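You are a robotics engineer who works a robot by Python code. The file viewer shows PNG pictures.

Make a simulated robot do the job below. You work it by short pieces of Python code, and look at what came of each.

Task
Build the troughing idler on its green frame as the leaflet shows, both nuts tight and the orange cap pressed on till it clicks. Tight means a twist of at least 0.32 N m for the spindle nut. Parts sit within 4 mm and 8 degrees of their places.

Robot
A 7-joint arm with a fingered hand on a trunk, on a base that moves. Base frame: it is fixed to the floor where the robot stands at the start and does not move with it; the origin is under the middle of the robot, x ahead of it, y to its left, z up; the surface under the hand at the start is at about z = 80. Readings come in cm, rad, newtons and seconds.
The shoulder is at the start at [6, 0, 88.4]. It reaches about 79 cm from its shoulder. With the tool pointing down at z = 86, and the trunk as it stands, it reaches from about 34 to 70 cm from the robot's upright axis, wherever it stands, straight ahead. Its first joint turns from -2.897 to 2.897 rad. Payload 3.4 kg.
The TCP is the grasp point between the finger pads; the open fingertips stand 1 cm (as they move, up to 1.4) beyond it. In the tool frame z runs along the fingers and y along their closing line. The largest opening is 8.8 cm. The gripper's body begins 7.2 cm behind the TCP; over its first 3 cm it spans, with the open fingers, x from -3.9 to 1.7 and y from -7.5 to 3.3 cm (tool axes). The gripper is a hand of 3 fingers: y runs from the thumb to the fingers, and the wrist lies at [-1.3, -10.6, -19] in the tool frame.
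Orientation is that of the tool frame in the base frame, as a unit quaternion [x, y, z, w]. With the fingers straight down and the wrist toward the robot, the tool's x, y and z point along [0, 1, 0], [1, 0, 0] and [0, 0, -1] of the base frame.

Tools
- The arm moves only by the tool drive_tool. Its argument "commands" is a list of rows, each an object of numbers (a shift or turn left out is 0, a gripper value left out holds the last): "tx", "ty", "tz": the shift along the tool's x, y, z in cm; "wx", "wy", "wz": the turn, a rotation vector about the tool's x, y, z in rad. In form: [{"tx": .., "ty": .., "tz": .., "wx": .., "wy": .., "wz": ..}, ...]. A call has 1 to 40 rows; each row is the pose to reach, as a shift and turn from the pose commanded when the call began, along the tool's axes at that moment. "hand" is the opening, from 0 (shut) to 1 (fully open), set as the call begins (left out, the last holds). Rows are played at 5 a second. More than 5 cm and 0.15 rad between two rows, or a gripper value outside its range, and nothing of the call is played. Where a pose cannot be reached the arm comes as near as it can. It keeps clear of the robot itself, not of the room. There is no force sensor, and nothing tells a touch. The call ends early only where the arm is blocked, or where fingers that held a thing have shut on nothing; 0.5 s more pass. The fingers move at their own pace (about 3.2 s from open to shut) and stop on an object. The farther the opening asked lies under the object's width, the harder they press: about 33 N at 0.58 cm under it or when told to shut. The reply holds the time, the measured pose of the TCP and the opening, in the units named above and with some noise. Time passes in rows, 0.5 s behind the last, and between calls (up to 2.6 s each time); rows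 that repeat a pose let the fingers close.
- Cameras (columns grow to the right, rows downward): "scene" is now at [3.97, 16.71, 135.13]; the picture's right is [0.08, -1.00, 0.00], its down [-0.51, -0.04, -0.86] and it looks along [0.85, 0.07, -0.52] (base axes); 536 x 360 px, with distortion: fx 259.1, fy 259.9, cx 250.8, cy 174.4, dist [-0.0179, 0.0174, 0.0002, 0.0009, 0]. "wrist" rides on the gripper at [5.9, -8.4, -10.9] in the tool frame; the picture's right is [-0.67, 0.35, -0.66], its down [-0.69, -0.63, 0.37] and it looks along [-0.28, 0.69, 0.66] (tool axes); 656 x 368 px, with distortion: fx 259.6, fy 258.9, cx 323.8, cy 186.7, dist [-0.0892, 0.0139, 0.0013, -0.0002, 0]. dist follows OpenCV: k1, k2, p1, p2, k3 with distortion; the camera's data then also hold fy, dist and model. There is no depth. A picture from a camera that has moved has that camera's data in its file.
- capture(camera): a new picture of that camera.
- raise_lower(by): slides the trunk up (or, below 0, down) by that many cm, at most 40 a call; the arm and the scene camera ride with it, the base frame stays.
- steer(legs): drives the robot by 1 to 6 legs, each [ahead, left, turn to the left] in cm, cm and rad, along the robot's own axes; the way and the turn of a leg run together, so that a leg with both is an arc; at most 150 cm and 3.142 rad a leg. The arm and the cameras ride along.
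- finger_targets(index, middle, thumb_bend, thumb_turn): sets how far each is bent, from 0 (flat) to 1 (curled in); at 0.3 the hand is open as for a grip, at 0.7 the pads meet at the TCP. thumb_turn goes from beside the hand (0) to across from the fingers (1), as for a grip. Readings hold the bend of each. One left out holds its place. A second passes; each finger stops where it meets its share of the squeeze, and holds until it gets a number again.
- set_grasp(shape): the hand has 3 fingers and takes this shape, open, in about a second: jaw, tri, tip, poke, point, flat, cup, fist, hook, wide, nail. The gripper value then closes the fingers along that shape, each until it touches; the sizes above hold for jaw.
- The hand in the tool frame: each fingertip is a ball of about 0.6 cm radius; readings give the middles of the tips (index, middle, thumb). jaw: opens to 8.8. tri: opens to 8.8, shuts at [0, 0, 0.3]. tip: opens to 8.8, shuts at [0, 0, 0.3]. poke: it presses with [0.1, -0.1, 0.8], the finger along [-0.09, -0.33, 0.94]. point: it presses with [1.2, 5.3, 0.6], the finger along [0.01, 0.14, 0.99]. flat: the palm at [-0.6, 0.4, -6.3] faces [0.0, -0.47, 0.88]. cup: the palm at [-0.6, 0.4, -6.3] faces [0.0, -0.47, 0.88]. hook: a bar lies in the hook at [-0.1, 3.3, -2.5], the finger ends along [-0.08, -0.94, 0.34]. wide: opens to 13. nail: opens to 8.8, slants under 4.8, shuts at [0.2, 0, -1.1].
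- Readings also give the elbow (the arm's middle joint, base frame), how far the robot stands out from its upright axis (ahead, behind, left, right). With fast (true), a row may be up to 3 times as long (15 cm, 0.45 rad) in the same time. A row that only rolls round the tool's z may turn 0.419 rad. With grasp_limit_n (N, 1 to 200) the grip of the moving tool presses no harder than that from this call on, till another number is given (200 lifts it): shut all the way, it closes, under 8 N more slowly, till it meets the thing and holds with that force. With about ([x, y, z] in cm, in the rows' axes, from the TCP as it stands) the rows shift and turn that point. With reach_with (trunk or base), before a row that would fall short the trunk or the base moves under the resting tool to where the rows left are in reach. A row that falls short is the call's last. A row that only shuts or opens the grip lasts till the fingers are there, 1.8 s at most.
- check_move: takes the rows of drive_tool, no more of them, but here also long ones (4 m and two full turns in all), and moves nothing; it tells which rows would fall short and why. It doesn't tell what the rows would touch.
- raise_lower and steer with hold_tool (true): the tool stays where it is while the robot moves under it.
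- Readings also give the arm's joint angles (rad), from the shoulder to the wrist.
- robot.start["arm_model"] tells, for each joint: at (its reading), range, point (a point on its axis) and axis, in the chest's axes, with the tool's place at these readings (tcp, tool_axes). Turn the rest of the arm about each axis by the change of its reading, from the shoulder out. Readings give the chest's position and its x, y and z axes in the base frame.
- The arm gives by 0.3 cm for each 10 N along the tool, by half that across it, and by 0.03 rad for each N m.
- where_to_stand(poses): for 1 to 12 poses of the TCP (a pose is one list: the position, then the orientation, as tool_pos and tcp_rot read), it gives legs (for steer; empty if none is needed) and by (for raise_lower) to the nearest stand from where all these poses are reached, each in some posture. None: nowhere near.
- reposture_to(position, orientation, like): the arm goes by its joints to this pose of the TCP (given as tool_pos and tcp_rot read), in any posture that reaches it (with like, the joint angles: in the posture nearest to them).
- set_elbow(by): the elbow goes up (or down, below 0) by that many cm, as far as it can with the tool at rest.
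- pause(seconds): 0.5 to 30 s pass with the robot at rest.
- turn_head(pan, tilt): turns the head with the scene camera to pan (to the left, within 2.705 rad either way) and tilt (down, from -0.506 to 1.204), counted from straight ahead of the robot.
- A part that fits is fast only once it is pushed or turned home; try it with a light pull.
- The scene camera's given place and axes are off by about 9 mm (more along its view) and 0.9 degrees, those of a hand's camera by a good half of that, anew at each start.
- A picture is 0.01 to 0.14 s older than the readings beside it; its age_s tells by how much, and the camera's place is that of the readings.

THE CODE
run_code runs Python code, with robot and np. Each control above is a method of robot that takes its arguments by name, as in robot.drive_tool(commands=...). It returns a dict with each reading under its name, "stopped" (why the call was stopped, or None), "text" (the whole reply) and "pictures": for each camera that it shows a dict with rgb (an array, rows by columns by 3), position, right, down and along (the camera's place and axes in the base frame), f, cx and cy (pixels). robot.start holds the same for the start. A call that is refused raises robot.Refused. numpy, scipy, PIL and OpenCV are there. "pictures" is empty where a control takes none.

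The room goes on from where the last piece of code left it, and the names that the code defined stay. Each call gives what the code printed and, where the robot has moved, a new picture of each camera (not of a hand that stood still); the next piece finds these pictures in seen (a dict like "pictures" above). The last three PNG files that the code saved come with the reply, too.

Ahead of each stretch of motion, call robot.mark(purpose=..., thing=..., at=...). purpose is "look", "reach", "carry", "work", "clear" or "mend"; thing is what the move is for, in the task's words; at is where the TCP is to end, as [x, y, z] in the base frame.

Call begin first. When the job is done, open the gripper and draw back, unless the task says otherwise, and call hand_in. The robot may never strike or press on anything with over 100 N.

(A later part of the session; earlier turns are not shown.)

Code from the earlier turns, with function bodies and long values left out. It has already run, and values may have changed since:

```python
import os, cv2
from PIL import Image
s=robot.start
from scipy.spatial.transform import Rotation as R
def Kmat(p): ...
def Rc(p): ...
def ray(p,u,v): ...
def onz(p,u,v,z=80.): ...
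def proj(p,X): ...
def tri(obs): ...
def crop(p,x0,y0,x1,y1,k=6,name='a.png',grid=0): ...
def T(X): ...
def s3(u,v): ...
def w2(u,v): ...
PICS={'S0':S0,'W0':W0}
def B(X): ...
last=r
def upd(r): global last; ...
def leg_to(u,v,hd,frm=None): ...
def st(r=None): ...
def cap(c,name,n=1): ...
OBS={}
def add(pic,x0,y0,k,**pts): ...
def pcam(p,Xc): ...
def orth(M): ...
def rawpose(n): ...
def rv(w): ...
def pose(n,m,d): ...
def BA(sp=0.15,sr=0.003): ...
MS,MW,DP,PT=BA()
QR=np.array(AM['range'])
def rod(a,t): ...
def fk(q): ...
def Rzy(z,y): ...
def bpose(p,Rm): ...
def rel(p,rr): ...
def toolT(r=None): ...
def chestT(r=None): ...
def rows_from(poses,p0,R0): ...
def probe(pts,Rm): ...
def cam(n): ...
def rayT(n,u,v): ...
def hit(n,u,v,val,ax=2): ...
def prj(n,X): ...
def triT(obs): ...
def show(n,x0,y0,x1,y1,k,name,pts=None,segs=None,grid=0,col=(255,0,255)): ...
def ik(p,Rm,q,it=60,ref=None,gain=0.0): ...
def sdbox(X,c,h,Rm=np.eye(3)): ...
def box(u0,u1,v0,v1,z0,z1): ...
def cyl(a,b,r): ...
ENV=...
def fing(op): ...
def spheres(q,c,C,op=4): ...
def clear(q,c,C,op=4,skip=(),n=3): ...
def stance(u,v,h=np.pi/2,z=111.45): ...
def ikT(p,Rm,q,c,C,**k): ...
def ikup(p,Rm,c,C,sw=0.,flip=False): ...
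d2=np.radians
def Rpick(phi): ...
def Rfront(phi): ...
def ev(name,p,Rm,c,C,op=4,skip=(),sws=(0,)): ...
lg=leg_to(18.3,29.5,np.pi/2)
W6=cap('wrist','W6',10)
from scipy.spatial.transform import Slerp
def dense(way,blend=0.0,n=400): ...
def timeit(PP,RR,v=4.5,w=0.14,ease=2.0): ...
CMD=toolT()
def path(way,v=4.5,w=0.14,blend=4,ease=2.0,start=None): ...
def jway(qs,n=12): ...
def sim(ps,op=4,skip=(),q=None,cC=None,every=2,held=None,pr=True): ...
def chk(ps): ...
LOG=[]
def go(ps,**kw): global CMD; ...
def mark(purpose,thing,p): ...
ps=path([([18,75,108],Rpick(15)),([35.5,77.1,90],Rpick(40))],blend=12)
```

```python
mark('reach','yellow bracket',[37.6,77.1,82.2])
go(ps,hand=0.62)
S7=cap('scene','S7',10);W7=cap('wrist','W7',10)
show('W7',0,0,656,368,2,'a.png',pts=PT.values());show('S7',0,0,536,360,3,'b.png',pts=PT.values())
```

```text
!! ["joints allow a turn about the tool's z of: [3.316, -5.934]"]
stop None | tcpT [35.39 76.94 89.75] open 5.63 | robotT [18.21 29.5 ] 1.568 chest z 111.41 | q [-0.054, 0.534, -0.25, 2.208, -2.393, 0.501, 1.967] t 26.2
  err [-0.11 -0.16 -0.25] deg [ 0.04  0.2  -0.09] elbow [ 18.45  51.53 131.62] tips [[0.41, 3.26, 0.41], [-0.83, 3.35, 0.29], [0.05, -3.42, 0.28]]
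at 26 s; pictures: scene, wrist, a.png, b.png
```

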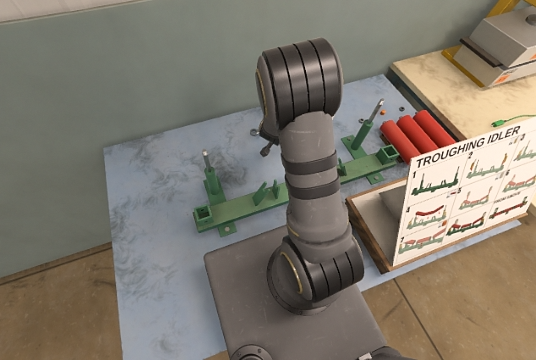

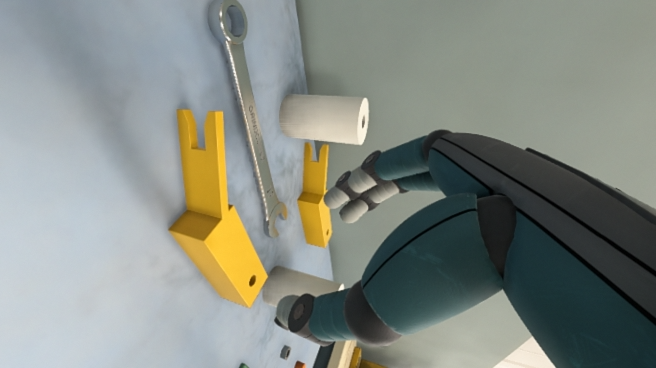

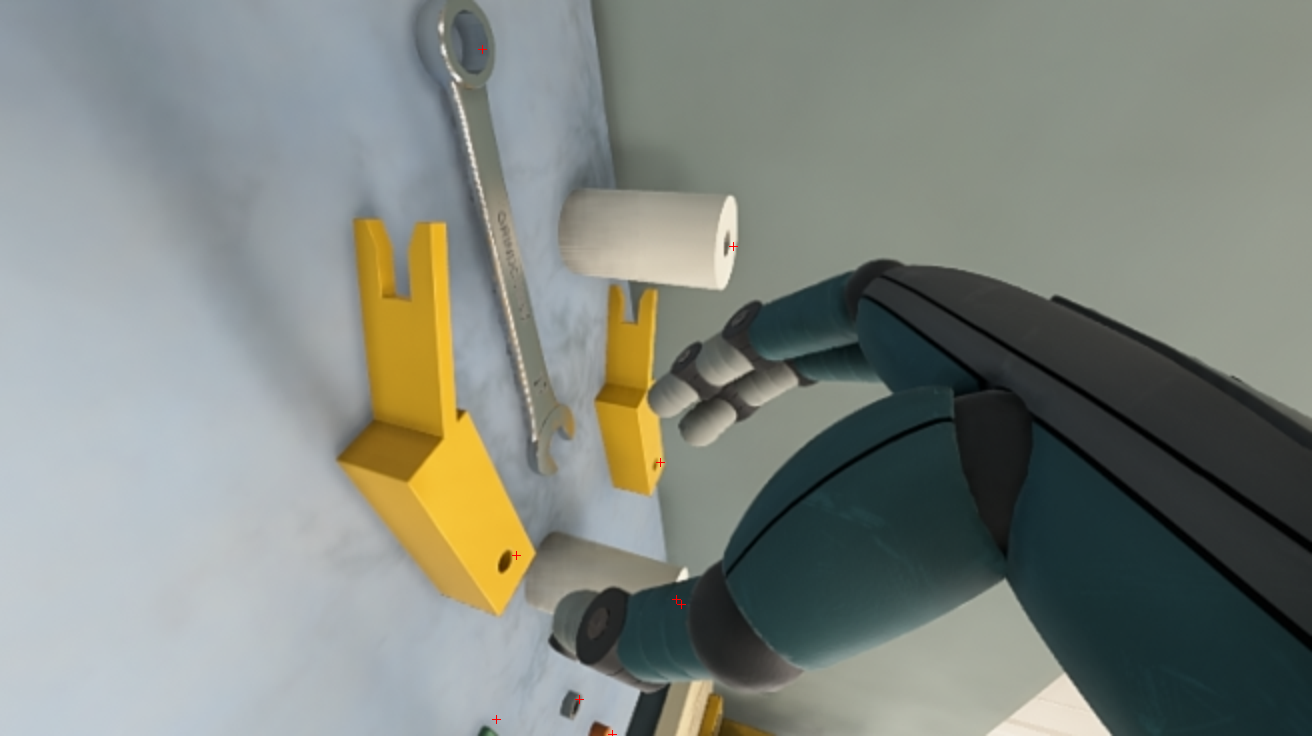

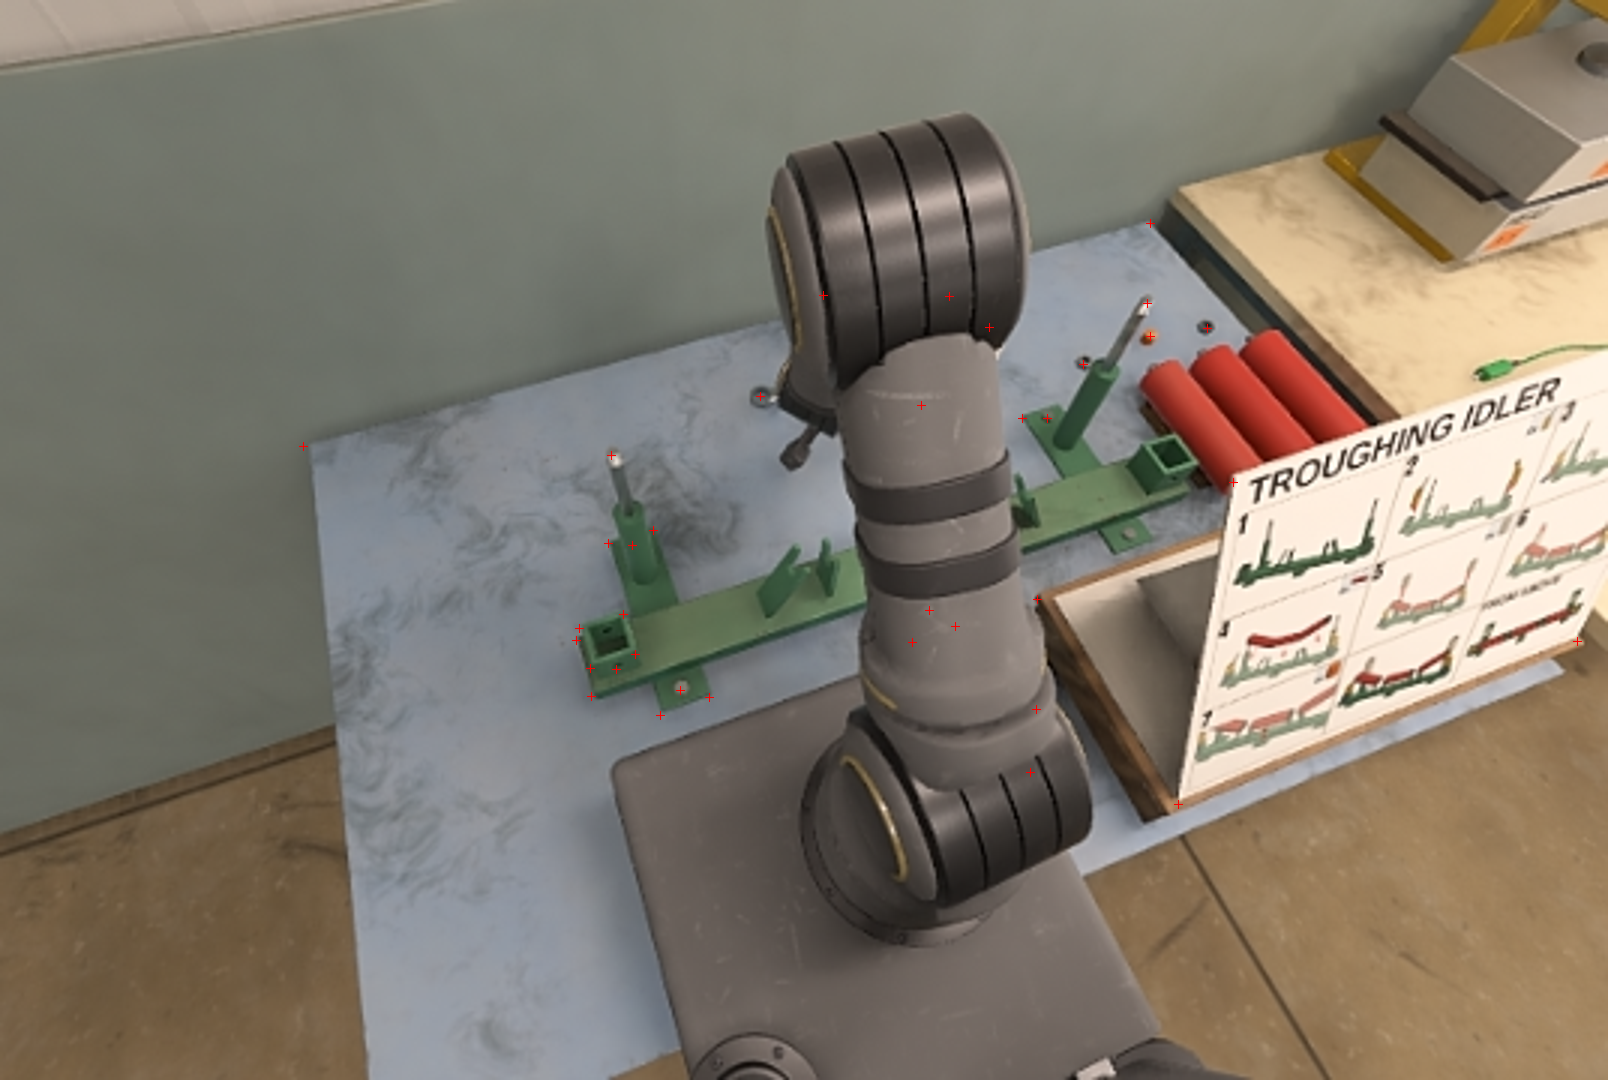

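```python
crop(W7,160,90,390,368,4,'a.png',20)
crop(W6,135,265,420,368,6,'b.png',20)
a=crop(S7,180,140,300,245,7,None,10);b=crop(S7,320,85,440,190,7,None,10);Image.fromarray(np.hstack([a,b])).save('c.png')
```

```text
at 26 s; pictures: a.png, b.png, c.png
```

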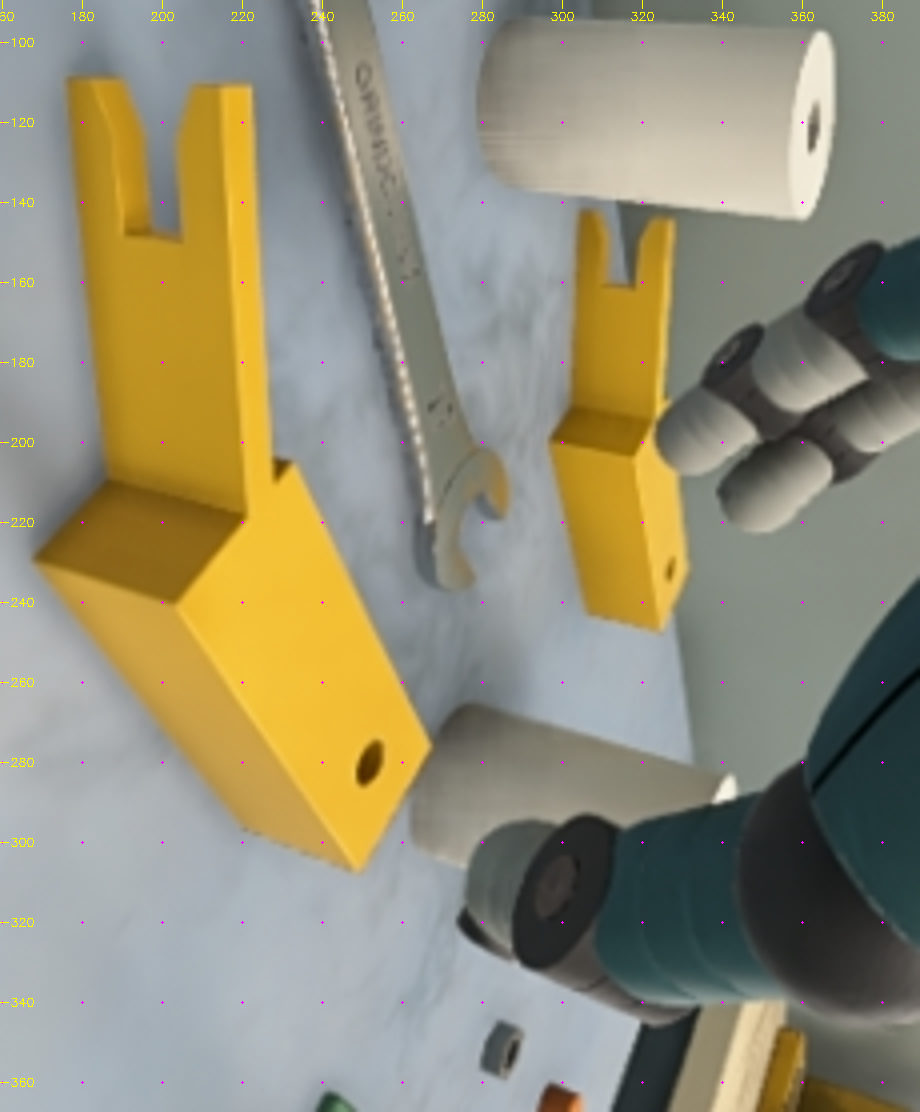

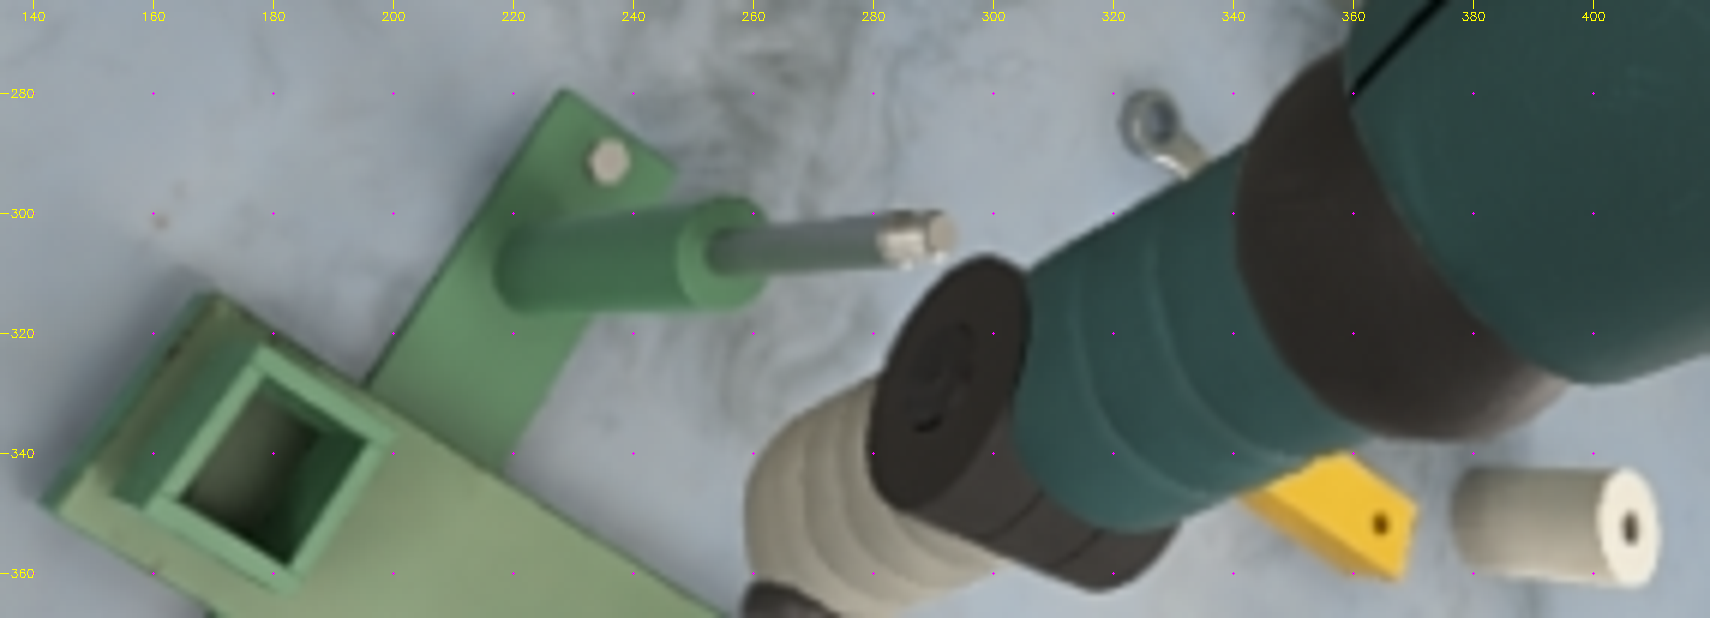

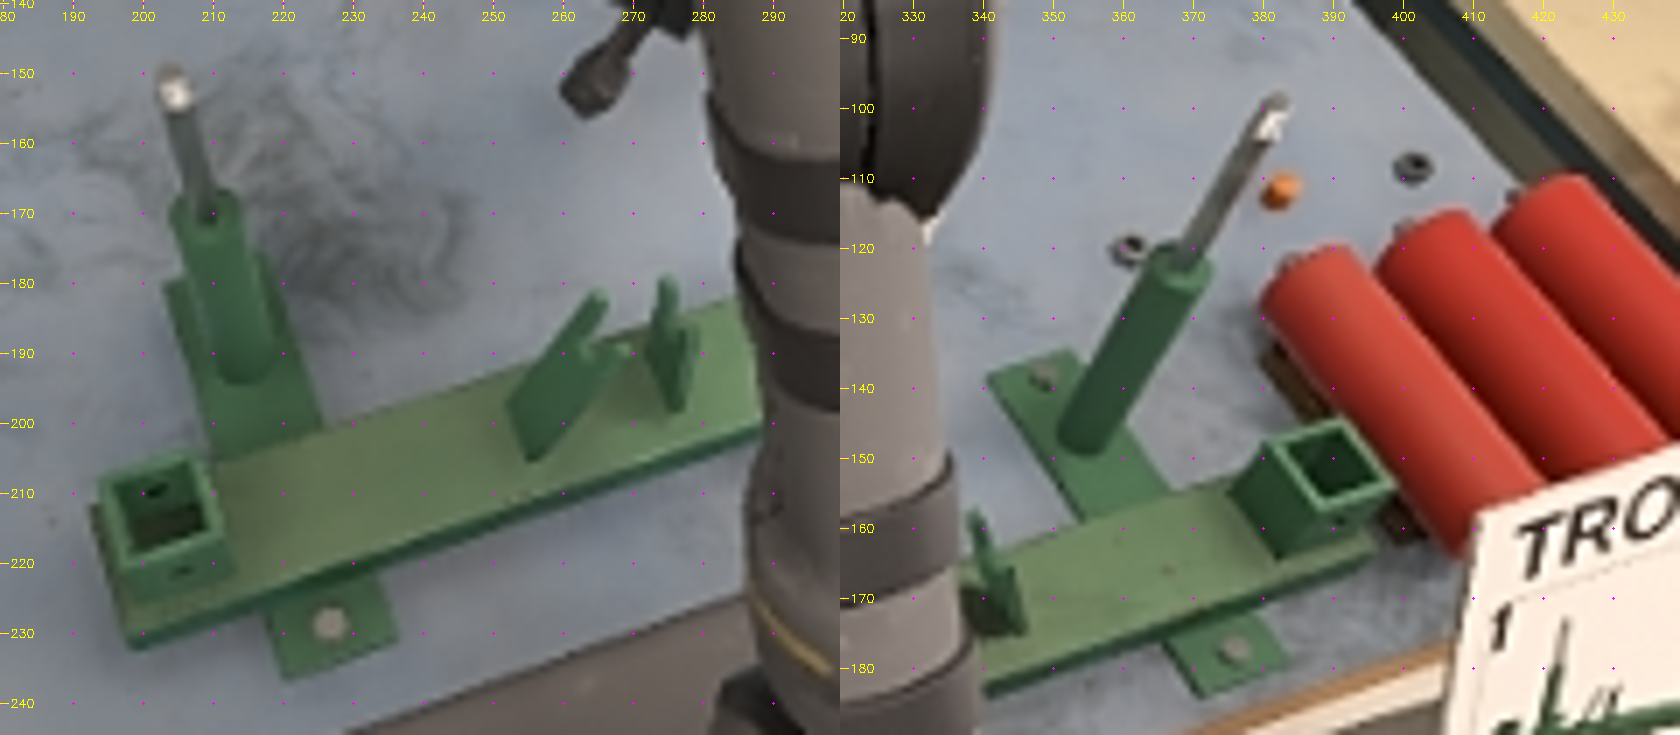

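```python
add('W7',160,90,4,y1A=(176,603),y1B=(33,560),y1C=(359,874),y1D=(432,747),y1E=(243,828),y1F=(292,463),y1T=(221,86),y1U=(66,77),y1h=(370,763),y2h=(670,570),wh1=(813,127),y2A=(636,456),y2B=(550,440),y2C=(663,633),y2E=(588,614),nut1=(511,1053))
add('W7',0,0,2,ring=(468,42))
add('S2',135,100,6,y1A=(927,345),y1B=(924,391),y1C=(1117,345),y1D=(1105,305),y1E=(1107,391),y1F=(925,305),y1T=(806,288),y1U=(803,329),y2A=(1096,172),y2B=(1089,214))
add('W0',240,0,6,y1A=(428,370),y1B=(377,425),y1C=(607,437),y1D=(590,394),y1E=(553,492),y1F=(412,303),y1T=(256,205),y1U=(209,264),y2A=(533,183),y2B=(493,230),y2C=(674,262),y2E=(630,306))
add('W6',135,265,6,y1C=(1402,581),y1D=(1417,507),y1h=(1380,523),wh2=(1630,526),ring=(1153,120),spL=(940,233),bLB=(610,161),fLBL=(566,88),fLBR=(680,171),sLBL=(260,345),sLBR=(394,434),sLFL=(145,506),sLFR=(292,592),beamBL=(217,292),beamFL=(54,512))
add('W5',220,170,5,sLBL=(213,207),sLBR=(283,272),sLFL=(158,277),sLFR=(232,345),sLh=(176,325),bLF=(181,467),fLFL=(113,459),fLFR=(198,531),beamFL=(80,305),beamBL=(161,210),fLBL=(330,154),ring=(673,256),spR=(1262,775),nut1=(1123,840))
add('S7',180,140,7,spL=(171,76),sLBL=(99,476),sLBR=(198,450),sLFL=(118,560),sLFR=(222,532),sLh=(180,572),bLF=(330,622),fLFL=(286,680),fLFR=(400,639),fLBL=(163,285))
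add('S7',320,85,7,spR=(1277-840,102),cap=(1284-840,186),nut2=(1416-840,165),nut1=(1132-840,246),bRB=(1045-840,374),fRBL=(986-840,373),lTL=(1474-840,513),sRBL=(1270-840,441),sRBR=(1343-840,420),sRFL=(1319-840,507),sRFR=(1396-840,484),bRF=(1237-840,649))
add('S0',180,120,9,sRBL=(1069,488),sRBR=(1137,452),sRFR=(1211,483),sRFL=(1146,521))
add('S7',0,0,3,tBL=(310,443),tBR=(1149,223),ring=(761,395),lBL=(1180,803))
add('W6',0,0,2,tBL=(389,224));add('W5',0,0,2,tBL=(509,159))
OBS.pop(('S0','sLFR'))
MS,MW,DP,PT=BA(0.1,0.002)
for n,X in PT.items(): print(n,X)
# given mount from readings
p,Rm=toolT();c,Rr=rawpose('W7');print(Rm.T@(c-p),Rm.T@Rr)
tips=p+np.array(last['fingertips'])@Rm.T
def circ(c,n,r,m=24):
    n=np.array(n,float);n/=np.linalg.norm(n);a=np.cross(n,[.31,.55,.77]);a/=np.linalg.norm(a);b=np.cross(n,a);t=np.linspace(0,2*np.pi,m+1)[:,None];return np.array(c)+r*(a*np.cos(t)+b*np.sin(t))
show('W7',260,160,400,345,6,'a.png',pts=tips,segs=[circ(t,t-c,.6) for t in tips])
```

```text
S0 rms 0.26 [-0.01  0.01  0.11] [-0.1  -0.06  0.  ] [('sLFL', [-0.1, 1.0])]
S2 rms 0.2 [-0.04  0.02 -0.06] [-0.01  0.02 -0.05] []
S3 rms 0.18 [0.02 0.02 0.07] [-0.03  0.05 -0.01] []
S4 rms 0.22 [-0.01  0.03 -0.02] [0.03 0.01 0.02] [('spR', [0.3, -0.8])]
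S7 rms 0.36 [ 0.   -0.14 -0.07] [ 0.04 -0.    0.01] [('sLFL', [0.5, 1.4]), ('lBL', [-0.3, -1.0])]
W0 rms 0.36 [ 0.02  0.04 -0.06] [-0.04 -0.04 -0.09] [('nut1', [0.8, -0.0]), ('y1C', [0.1, 1.4]), ('y1D', [-0.7, -1.4]), ('y1F', [-0.7, -0.0]), ('y2A', [0.7, -0.5])]
W5 rms 6.23 [ 0.02  0.04 -0.03] [0.05 0.2  0.09] [('ring', [1.1, -0.1]), ('nut1', [-24.3, -23.9])]
W6 rms 0.21 [-0.02 -0.13  0.09] [ 0.01 -0.14 -0.05] []
W7 rms 0.12 [ 0.02  0.08 -0.02] [-0.07  0.01 -0.02] []
scene [-0.17 -0.11  0.45] [ 0.09  0.27 -0.26] wrist [-0.12 -0.07  1.6 ] [-0.23  0.14  0.09]
bLB [ 7.05 71.77 81.08]
bLF [ 7.03 55.04 81.1 ]
bRB [57.09 71.77 81.05]
beamBL [-0.91 62.46 83.  ]
beamFL [-0.89 56.65 83.01]
blkL [29.59 51.64 82.16]
blkR [34.42 51.76 82.11]
cap [75.36 78.22 81.6 ]
fLBL [ 4.6  72.98 80.54]
fLBR [ 9.54 73.07 80.47]
fLFL [ 4.58 53.63 80.51]
fLFR [ 9.49 53.73 80.37]
fRBL [54.68 73.1  80.41]
lBL [41.93 30.09 87.92]
lBR [84.1  29.97 87.66]
lTL [ 41.84  45.24 113.65]
lTR [ 83.86  45.01 113.81]
nip [31.9  53.48 84.18]
nut1 [65.99 77.64 80.85]
nut2 [83.61 77.49 80.97]
pin1 [32.06 36.45 87.39]
pin2 [35.3  40.98 87.38]
ring [26.45 85.91 81.1 ]
risBL [40.97 50.19 86.92]
sLBL [-0.01 61.54 87.3 ]
sLBR [ 4.06 61.5  87.34]
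sLFL [ 0.01 57.59 87.25]
sLFR [ 4.09 57.61 87.14]
sLh [ 2.04 57.51 85.34]
sRBL [60.21 61.65 87.18]
sRBR [63.69 61.2  87.65]
sRFL [59.91 57.73 87.53]
sRFR [63.55 57.41 87.91]
spL [  7.03  68.05 102.54]
spR [ 57.07  68.15 102.46]
tBL [-24.98  97.65  79.94]
tBR [89.15 97.41 80.13]
wh1 [36.5  92.34 88.11]
wh2 [52.43 81.27 88.14]
y1A [35.78 75.41 83.13]
y1B [35.84 75.4  80.18]
y1C [44.85 75.56 83.05]
y1D [45.11 78.66 82.9 ]
y1E [44.96 75.59 80.  ]
y1F [35.88 78.4  83.03]
y1T [30.09 79.96 82.92]
y1U [29.87 79.57 80.43]
y1h [42.82 76.98 83.1 ]
y2A [46.61 89.92 83.18]
y2B [46.82 90.09 80.22]
y2C [55.44 89.84 83.25]
y2E [55.87 90.14 80.12]
y2h [53.91 91.53 83.09]
[  5.91  -8.36 -10.93] [[-0.67 -0.69 -0.28]
 [ 0.35 -0.63  0.69]
 [-0.65  0.36  0.66]]
at 26 s; pictures: a.png
```

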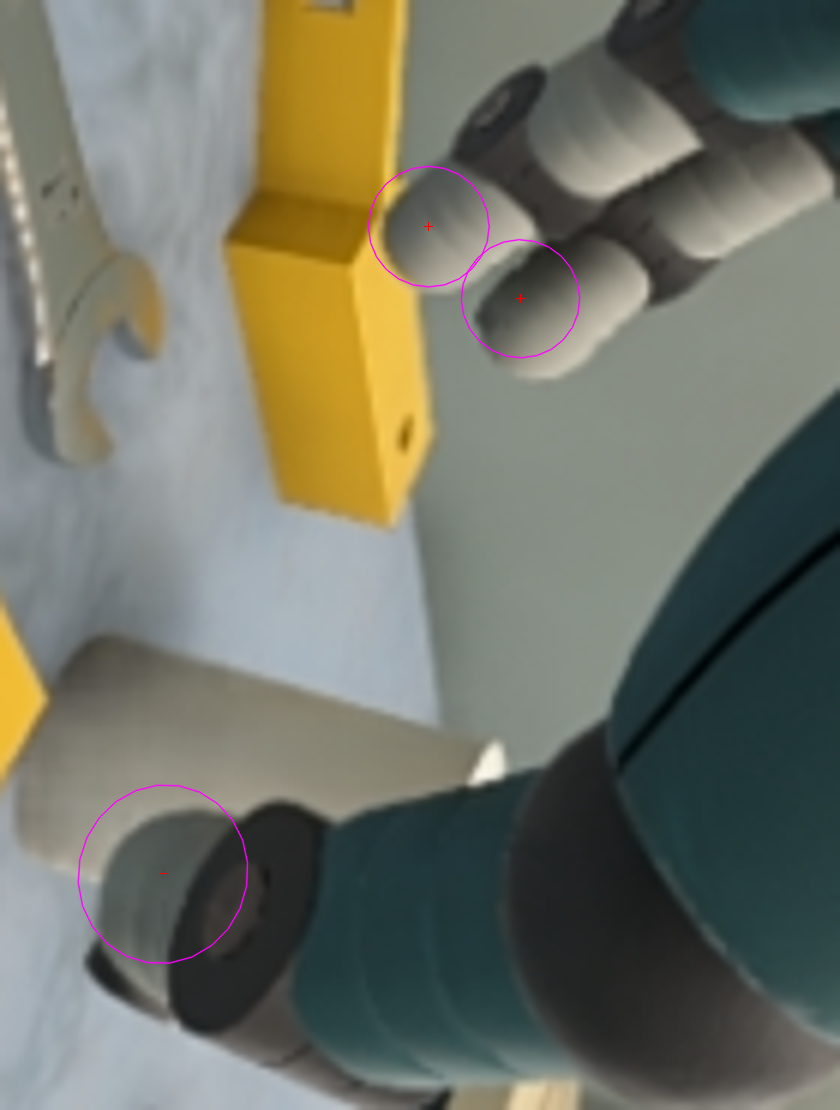

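```python
OBS[('W5','nut2')]=OBS.pop(('W5','nut1'))
src='''
from scipy.spatial import ConvexHull
from scipy.ndimage import map_coordinates,gaussian_filter
class Obj:
    def __init__(s): s.V=[];s.E=[];s.hull=[];s.C=[];s.r=[];s.S=[]
    def pts(s,P): i=len(s.V);s.V+=list(P);return list(range(i,len(s.V)))
    def prism(s,A,Bq,solid=True,tag='',edges=True):
        a=s.pts(A);b=s.pts(Bq);n=len(a)
        if edges:
            for k in range(n): s.E+=[(a[k],a[(k+1)%n],tag),(b[k],b[(k+1)%n],tag),(a[k],b[k],tag)]
        if solid:s.hull.append(a+b)
        return a,b
    def box(s,x0,x1,y0,y1,z0,z1,**k): return s.prism([(x0,y0,z0),(x1,y0,z0),(x1,y1,z0),(x0,y1,z0)],[(x0,y0,z1),(x1,y0,z1),(x1,y1,z1),(x0,y1,z1)],**k)
    def cyl(s,A,Bq,r,tag='',solid=True,ends=(1,1)):
        i,j=s.pts([A,Bq]);s.r.append(r);k=len(s.r)-1
        if ends[0]:s.C.append((i,j,k,tag))
        if ends[1]:s.C.append((j,i,k,tag))
        if solid:s.S.append((i,j,k,tag))
    def fork(s,o,al,L0,L1,t,w,P,tag,sg=1):
        # o: (x,z) of slot bottom on mid plane; al: lean toward +x; L0,L1: length below slot bottom on the -x and +x face
        ca,sa=np.cos(al),np.sin(al);h=P['slot_h'];g=P['slot_w']
        def face(d,L): return [(sg*(o[0]+d*ca+l*sa),y,o[1]-d*sa+l*ca) for y,l in [(-w,-L),(w,-L),(w,h),(P['slot_W'],h),(g,P['slot_c']),(g,0),(-g,0),(-g,P['slot_c']),(-P['slot_W'],h),(-w,h)]]
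        a,b=s.prism(face(-t/2,L0),face(t/2,L1),solid=False,tag=tag)
        for q in([1,2,3,4,5],[0,6,7,8,9],[0,1,5,6]): s.hull.append([a[k] for k in q]+[b[k] for k in q])
    def done(s): s.V=np.array(s.V,float);s.r=np.array(s.r+[0.]);return s
def m_frame(P):
    o=Obj();zb=P['beam_z'];o.box(-P['beam_x'],P['beam_x'],-P['beam_y'],P['beam_y'],P['foot_z'],zb,tag='beam')
    for sg,nm in((-1,'L'),(1,'R')):
        x=sg*P['sock_x'];a=P['sock_o'];b=P['sock_i'];zt=P['sock_z']
        A,A2=o.box(x-a,x+a,-a,a,zb,zt,solid=False,tag='sock'+nm);I,I2=o.box(x-b,x+b,-b,b,zb,zt,solid=False,tag='sock'+nm)
        for k in range(4): o.hull.append([q[j] for q in(A,A2,I,I2) for j in(k,(k+1)%4)])
        o.cyl((x,-a,P['hole_z']),(x,a,P['hole_z']),P['hole_r'],'hole'+nm,solid=False)
        x=sg*P['post_x'];y=P['post_y']
        o.box(x-P['foot_w'],x+P['foot_w'],P['foot_y0'],P['foot_y1'],0,P['foot_z'],tag='foot')
        o.cyl((x,y,P['foot_z']),(x,y,P['post_z']),P['post_r'],'post'+nm);o.cyl((x,y,P['post_z']),(x,y,P['sp_z1']),P['sp_r'],'sp'+nm,ends=(1,0));o.cyl((x,y,P['sp_z1']),(x,y,P['sp_z2']),P['sp_r2'],'thr'+nm,ends=(0,1))
        L=P['fc_z']-zb;o.fork((-P['fc_x'],P['fc_z']),0,L,L,P['f_t'],P['f_w'],P,'fc'+nm,-sg)
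        al=P['al'];L=(P['fw_z']-zb)/np.cos(al);dl=P['f_t']/2*np.tan(al);o.fork((-P['fw_x'],P['fw_z']),al,L+dl,L-dl,P['f_t'],P['f_w'],P,'fw'+nm,-sg)
    o.box(-P['blk_x'],P['blk_x'],P['blk_y'],-P['beam_y'],0,P['blk_z'],tag='blk')
    return o.done()
def m_bracket(P):
    o=Obj();a=P['b_a'];o.box(-a,a,-a,a,0,P['b_L'],tag='body');o.cyl((0,-a,P['b_hz']),(0,a,P['b_hz']),P['b_hr'],'hole',solid=False)
    al=P['al'];L=(P['b_fz']-P['b_L'])/np.cos(al);dl=P['f_t']/2*np.tan(al);o.fork((P['b_fx'],P['b_fz']),al,L+dl,L-dl,P['f_t'],a,P,'fork');return o.done()
def m_white(P):
    o=Obj();o.cyl((0,0,0),(0,0,P['w_L']),P['w_r'],'body');o.cyl((0,0,0),(0,0,P['w_L']),P['w_hr'],'hole',solid=False);return o.done()
MODELS=dict(frame=m_frame,bracket=m_bracket,white=m_white)
def basis(e):
    a=np.cross(e,[.31,.55,.77]);a/=np.linalg.norm(a,axis=-1,keepdims=True);return a,np.cross(e,a)
def spos(o,S,c):
    ty=S[:,0];A=o.V[S[:,1].astype(int)];D=o.V[S[:,2].astype(int)]-A;r=o.r[S[:,3].astype(int)][:,None];t=S[:,4:5];X=A+D*t
    m=ty>0
    if m.any():
        e=D[m]/np.linalg.norm(D[m],axis=1,keepdims=True);a,b=basis(e);Xc=A[m]+r[m]*(a*np.cos(t[m])+b*np.sin(t[m]))
        w=c-A[m];w-=e*(w*e).sum(1,keepdims=True);d=np.linalg.norm(w,axis=1,keepdims=True)+1e-9;w/=d;k=np.minimum(r[m]/d,.999)
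        Xs=X[m]+r[m]*(w*k+np.cross(e,w)*np.sqrt(1-k*k)*np.where(ty[m]==2,1,-1)[:,None]);X[m]=np.where((ty[m]==1)[:,None],Xc,Xs)
    return X
def tris(o):
    out=[o.V[np.array(h)[ConvexHull(o.V[h]).simplices]] for h in o.hull]
    for i,j,k,_ in o.S:
        e=o.V[j]-o.V[i];a,b=basis(e/np.linalg.norm(e));t=np.arange(16)[:,None]*np.pi/8;ring=o.r[k]*.99*(a*np.cos(t)+b*np.sin(t));Q=np.r_[o.V[i]+ring,o.V[j]+ring];out.append(Q[ConvexHull(Q).simplices])
    return np.concatenate(out)
def hidden(c,X,TR):
    d=X-c;L=np.linalg.norm(d,axis=1);d=d/L[:,None];e1=TR[:,1]-TR[:,0];e2=TR[:,2]-TR[:,0];sv=c-TR[:,0];q=np.cross(sv,e1)
    det=d@np.cross(e2,e1).T;det[np.abs(det)<1e-12]=1e-12;u=(d@np.cross(e2,sv).T)/det;v=(d@q.T)/det;t=(e2*q).sum(1)/det
    return ((u>=0)&(v>=0)&(u+v<=1)&(t>0)&(t<L[:,None]-.06)).any(1)
def toolof(n):
    c,Rm=pose(n,np.zeros(6),DP.get(n,np.zeros(6)));Rt=Rm@MR.T;return c-Rt@MP,Rt
def ipose(name,n=None):
    I=INST[name];x=I['x'];p=I['p']+x[:3];Rm=rv(x[3:])@I['R']
    if I['held']: pt,Rt=toolof('W'+n[1:]) if n else (np.zeros(3),np.eye(3));return pt+Rt@p,Rt@Rm
    return p,Rm
def inst(name,model,p,Rm,held=False,sig=(2,2,2,.3,.3,.3)): INST[name]=dict(model=model,p=np.array(p,float),R=np.array(Rm,float),x=np.zeros(6),held=held,sig=np.array(sig,float))
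def samples(n,names,step=1.5):
    c,Rm=cam(n);H,W=PICS[n]['rgb'].shape[:2];obs={k:MODELS[INST[k]['model']](PAR) for k in names};ps={k:ipose(k,n) for k in names}
    TR=np.concatenate([tris(obs[k])@ps[k][1].T+ps[k][0] for k in names]);out={}
    for k in names:
        o=obs[k];p,Ro=ps[k];cl=(c-p)@Ro;S=[];tg=[]
        def cnt(L,X): return int(np.clip(L*259/max(np.linalg.norm(X-cl),3)/step,2,40))
        for i,j,tag in o.E:
            m=cnt(np.linalg.norm(o.V[i]-o.V[j]),(o.V[i]+o.V[j])/2);S+=[(0,i,j,-1,t) for t in (np.arange(m)+1)/(m+1)];tg+=[tag]*m
        for i,j,r,tag in o.C:
            m=max(cnt(6.3*o.r[r],o.V[i]),14);S+=[(1,i,j,r,t) for t in np.arange(m)*2*np.pi/m];tg+=[tag]*m
        for i,j,r,tag in o.S:
            m=cnt(np.linalg.norm(o.V[i]-o.V[j]),o.V[i]);S+=[(ty,i,j,r,t) for ty in(2,3) for t in (np.arange(m)+1)/(m+1)];tg+=[tag]*2*m
        S=np.array(S,float);tg=np.array(tg);X=spos(o,S,cl)@Ro.T+p;S2=S.copy();S2[:,4]+=1e-3;X2=spos(o,S2,cl)@Ro.T+p
        Xc=(X-c)@Rm;ok=(Xc[:,2]>1)&(np.linalg.norm(Xc[:,:2],axis=1)<2.2*Xc[:,2]);S,tg,X,X2=S[ok],tg[ok],X[ok],X2[ok]
        if not len(S):continue
        x=prj(n,X);t=prj(n,X2)-x;t/=np.linalg.norm(t,axis=1,keepdims=True)+1e-12
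        ok=(x[:,0]>2)&(x[:,0]<W-3)&(x[:,1]>2)&(x[:,1]<H-3)&~hidden(c,X,TR)
        if ok.any(): out[k]=(S[ok],tg[ok],x[ok],np.c_[-t[ok,1],t[ok,0]])
    return out
HUE=dict(frame=(35,85,45),bracket=(14,32,90),red=(-8,9,90),cap=(5,20,110))
def match(n,rng=2.,thr=5.,skip=('beam','foot','blk')):
    names=VIEW[n];im=PICS[n]['rgb'].astype(float);g=[[gaussian_filter(im[...,ch],.6,order=od) for od in((0,1),(1,0))] for ch in range(3)]
    hsv=cv2.cvtColor(PICS[n]['rgb'],cv2.COLOR_RGB2HSV).astype(int);SM=samples(n,names);allx=np.concatenate([v[2] for v in SM.values()]);alln=np.concatenate([v[3] for v in SM.values()])
    msk=np.zeros(im.shape[:2],np.uint8)
    for poly in MASK.get(n,[]): cv2.fillPoly(msk,[np.array(poly,np.int32)],1)
    if n[0]=='W': cv2.fillPoly(msk,[np.array([(424,128),(445,127),(530,146),(656,215),(656,368),(400,368),(355,280),(385,225),(440,195),(425,175)],np.int32)],1)
    for k in [k for k in EDG if k[0]==n]: EDG.pop(k)
    for k,(S,tg,x,nr) in SM.items():
        ss=np.arange(-rng-.25,rng+.26,.25);Q=x[:,None]+nr[:,None]*ss[None,:,None];co=[Q[...,1],Q[...,0]]
        G=np.array([[map_coordinates(g[ch][a],co,order=3,mode='nearest') for a in(0,1)] for ch in range(3)])
        gn=np.sqrt(((G[:,0]*nr[:,0,None]+G[:,1]*nr[:,1,None])**2).mean(0));gt=np.sqrt(((G[:,0]*nr[:,1,None]-G[:,1]*nr[:,0,None])**2).mean(0))
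        pk=np.zeros_like(gn,bool);pk[:,1:-1]=(gn[:,1:-1]>gn[:,:-2])&(gn[:,1:-1]>=gn[:,2:]);sc=gn*pk*np.exp(-.5*(ss/rng)**2)*(gt<.45*gn)
        j=np.clip(sc.argmax(1),1,len(ss)-2);i=np.arange(len(j));a,b,c_=gn[i,j-1],gn[i,j],gn[i,j+1];d=ss[j]+.25*.5*(a-c_)/(a-2*b+c_-1e-9)
        ok=(sc[i,j]>0)&(b>thr)&~np.isin(tg,skip);y=x+nr*d[:,None];y[~ok]=x[~ok]
        D=allx[None]-x[:,None];dn=np.abs((D*nr[:,None]).sum(-1));dt=np.abs(D[...,0]*nr[:,None,1]-D[...,1]*nr[:,None,0])
        ok&=~((dn>.35)&(dn<1.8)&(dt<1)).any(1)
        px=lambda y:(np.clip(y[:,1].round().astype(int),0,im.shape[0]-1),np.clip(y[:,0].round().astype(int),0,im.shape[1]-1))
        ok&=msk[px(y)]==0;md=INST[k]['model']
        if md in HUE:
            h0,h1,s0=HUE[md];f=lambda q:(((q[:,0]-h0)%180)<=h1-h0)&(q[:,1]>s0)
            ok&=f(hsv[px(y+1.3*nr)])|f(hsv[px(y-1.3*nr)])|np.array([t[:2] in('sp','th','ax','ni') for t in tg])
        if ok.any(): EDG[(n,k)]=(S[ok],y[ok],nr[ok],tg[ok])
def eres(n,k,obs):
    S,y,nr,tg=EDG[(n,k)];c,Rm=cam(n);p,Ro=ipose(k,n);X=spos(obs[INST[k]['model']],S,(c-p)@Ro)@Ro.T+p
    return ((pcam(PICS[n],(X-c)@Rm)-y)*nr).sum(1)
def fit(pics,insts=(),pars=(),dp=None,mount=False,points=False,it=6,pr=True,sig=.6):
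    dp=pics if dp is None else dp;blocks=[('e',n,k) for (n,k) in EDG if n in pics]
    if points: blocks+=[('p',n,None) for n in pics if any(k[0]==n and k[1] in PT for k in OBS)]
    blocks+=[('x',i,None) for i in range(len(EXTRA))]
    var=[]
    for k in insts: var+=[(INST[k]['x'],i,0.,INST[k]['sig'][i],('i',k)) for i in range(6) if INST[k]['sig'][i]>0]
    for k in pars: var.append((PAR,k,PAR0[k],PSIG.get(k,.3),('par',k)))
    for n in dp:
        DP[n]=np.array(DP.get(n,np.zeros(6)));var+=[(DP[n],i,0.,(.08 if n[0]=='W' else .1) if i<3 else .002,('n',n)) for i in range(6)]
    if mount: var+=[(MS,i,0.,[.45,.45,.9,.01,.01,.01][i],('m','S')) for i in range(6)]+[(MW,i,0.,[.3,.3,.8,.006,.006,.006][i],('m','W')) for i in range(6)]
    if points: var+=[(PT[k],i,PT[k][i],5.,('pt',k)) for k in PT for i in range(3)]
    mk=lambda:{m:f(PAR) for m,f in MODELS.items()}
    def res(b,obs):
        if b[0]=='e':return eres(b[1],b[2],obs)/sig
        if b[0]=='x':return np.atleast_1d(EXTRA[b[1]]())
        ks=[k for k in OBS if k[0]==b[1] and k[1] in PT];return ((prj(b[1],np.array([PT[k[1]] for k in ks]))-np.array([OBS[k] for k in ks]))/.4).ravel()
    def dep(v,b):
        if b[0]=='x':return v[0]!='pt'
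        if v[0]=='i':return b[2]==v[1]
        if v[0]=='par':return b[0]=='e'
        if v[0]=='n':return b[1][1:]==v[1][1:]
        if v[0]=='m':return b[1][0]==v[1]
        return b[0]=='p' and (b[1],v[1]) in OBS
    for _ in range(it):
        obs=mk();r0=[res(b,obs) for b in blocks];off=np.r_[0,np.cumsum([len(r) for r in r0])];J=np.zeros((off[-1],len(var)))
        for j,(a,i,m,sg,tag) in enumerate(var):
            a[i]+=1e-5;ob=mk() if tag[0]=='par' else obs
            for bi,b in enumerate(blocks):
                if dep(tag,b): J[off[bi]:off[bi+1],j]=(res(b,ob)-r0[bi])/1e-5
            a[i]-=1e-5
        r=np.concatenate(r0);sg=np.array([v[3] for v in var]);x0=np.array([v[0][v[1]]-v[2] for v in var]);dx=np.zeros(len(var))
        kk=np.concatenate([np.full(len(q),{'e':1,'p':2.5,'x':1e3}[b[0]]) for q,b in zip(r0,blocks)])
        for _2 in range(6):
            rr=r+J@dx;sc=max(.7,1.5*np.median(np.abs(rr)));w=1/(1+(rr/(sc*kk))**2);Hh=J.T@(J*w[:,None])+np.diag(1/sg**2);dx=-np.linalg.solve(Hh,J.T@(w*r)+x0/sg**2)
        for v,d in zip(var,dx): v[0][v[1]]+=d
        if np.abs(dx).max()<3e-3:break
    if pr:
        sd=np.sqrt(np.diag(np.linalg.inv(Hh)));obs=mk()
        print(' '.join('%s/%s n%d %.2f;'%(b[1],b[2],len(r),1.48*np.median(np.abs(res(b,obs)))*(sig if b[0]=='e' else .4)) for b,r in zip(blocks,r0) if b[0]=='e'))
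        for k in insts: p,Rm=ipose(k);print(k,p,'rot',np.degrees(INST[k]['x'][3:]),'sd',np.array([sd[j]*(1 if v[1]<3 else 57.3) for j,v in enumerate(var) if v[4]==('i',k)]))
        if pars: print(', '.join('%s %.3f(%.2f)'%(v[1],PAR[v[1]],sd[j]) for j,v in enumerate(var) if v[4][0]=='par'))
        if mount: print('MS',MS[:3],np.degrees(MS[3:]),'MW',MW[:3],np.degrees(MW[3:]))
def ov(n,x0,y0,x1,y1,k,name=None,names=None,grid=0,m=False):
    c=crop(PICS[n],x0,y0,x1,y1,k,None,grid)
    for kk,(S,tg,x,nr) in samples(n,names or VIEW[n],1.).items():
        for a in (x-[x0,y0]+.5)*k-.5: cv2.circle(c,(int(a[0]*16),int(a[1]*16)),18,(255,0,255),-1,cv2.LINE_AA,4)
        if m and (n,kk) in EDG:
            for a in (EDG[(n,kk)][1]-[x0,y0]+.5)*k-.5: cv2.circle(c,(int(a[0]*16),int(a[1]*16)),18,(0,255,255),-1,cv2.LINE_AA,4)
    if name: Image.fromarray(c).save(name)
    return c
'''
exec(src)
PAR=dict(beam_x=33.,beam_y=3.,beam_z=3.,foot_z=.5,foot_w=2.5,foot_y0=-6.,foot_y1=13.5,sock_x=30.,sock_o=2.05,sock_i=1.56,sock_z=7.3,hole_z=5.25,hole_r=.42,post_x=25.,post_y=8.5,post_z=13.,post_r=1.25,sp_z1=21.2,sp_r=.5,sp_z2=22.5,sp_r2=.42,
 fc_x=8.3,fc_z=7.,fw_x=12.7,fw_z=7.5,f_t=.5,f_w=1.8,al=np.radians(25.),slot_h=1.8,slot_w=.45,slot_W=.9,slot_c=1.,blk_x=2.5,blk_y=-8.,blk_z=2.,b_a=1.5,b_L=9.,b_hz=2.2,b_hr=.42,b_fx=2.4,b_fz=13.1,w_L=8.,w_r=2.2,w_hr=.55)
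PAR0=dict(PAR);PSIG=dict(al=.05,fc_x=1,fc_z=1,fw_x=1,fw_z=1,post_z=1);INST={};EDG={};VIEW={};MASK={};EXTRA=[]
p,Rm=toolT();c,Rr=rawpose('W7');MP=Rm.T@(c-p);MR=Rm.T@Rr
pp,RR=toolT(s);c,Rr=rawpose('W0');print(MP,RR.T@(c-pp),np.degrees(R.from_matrix(MR.T@RR.T@Rr).as_rotvec()))
Rlie=np.array([[0,1,0],[0,0,-1],[-1,0,0.]]).T
inst('frame','frame',[32.04,59.57,80.05],np.eye(3),sig=(1,1,1,0,0,.05))
inst('y1','bracket',[44.95,77.05,81.55],rv([0,0,.015])@Rlie,sig=(1,1,.3,0,0,.1));inst('y2','bracket',[55.9,91.55,81.55],Rlie,sig=(1,1,.3,0,0,.1))
inst('wh1','white',[36.5,92.34,80.05],np.eye(3),sig=(1,1,.1,0,0,0));inst('wh2','white',[52.43,81.27,80.05],np.eye(3),sig=(1,1,.1,0,0,0))
for n in ('S0','S2','S3','S4','S7','W0','W5','W6','W7'): VIEW[n]=['frame','y1','y2','wh1','wh2']
ov('W0',220,0,470,170,6,'a.png');ov('W7',160,90,390,320,4,'b.png');ov('S2',135,100,410,240,6,'c.png')
```

```text
[  5.91  -8.36 -10.93] [  5.74  -8.33 -10.87] [-0.    0.13 -0.05]
at 26 s; pictures: a.png, b.png, c.png
```

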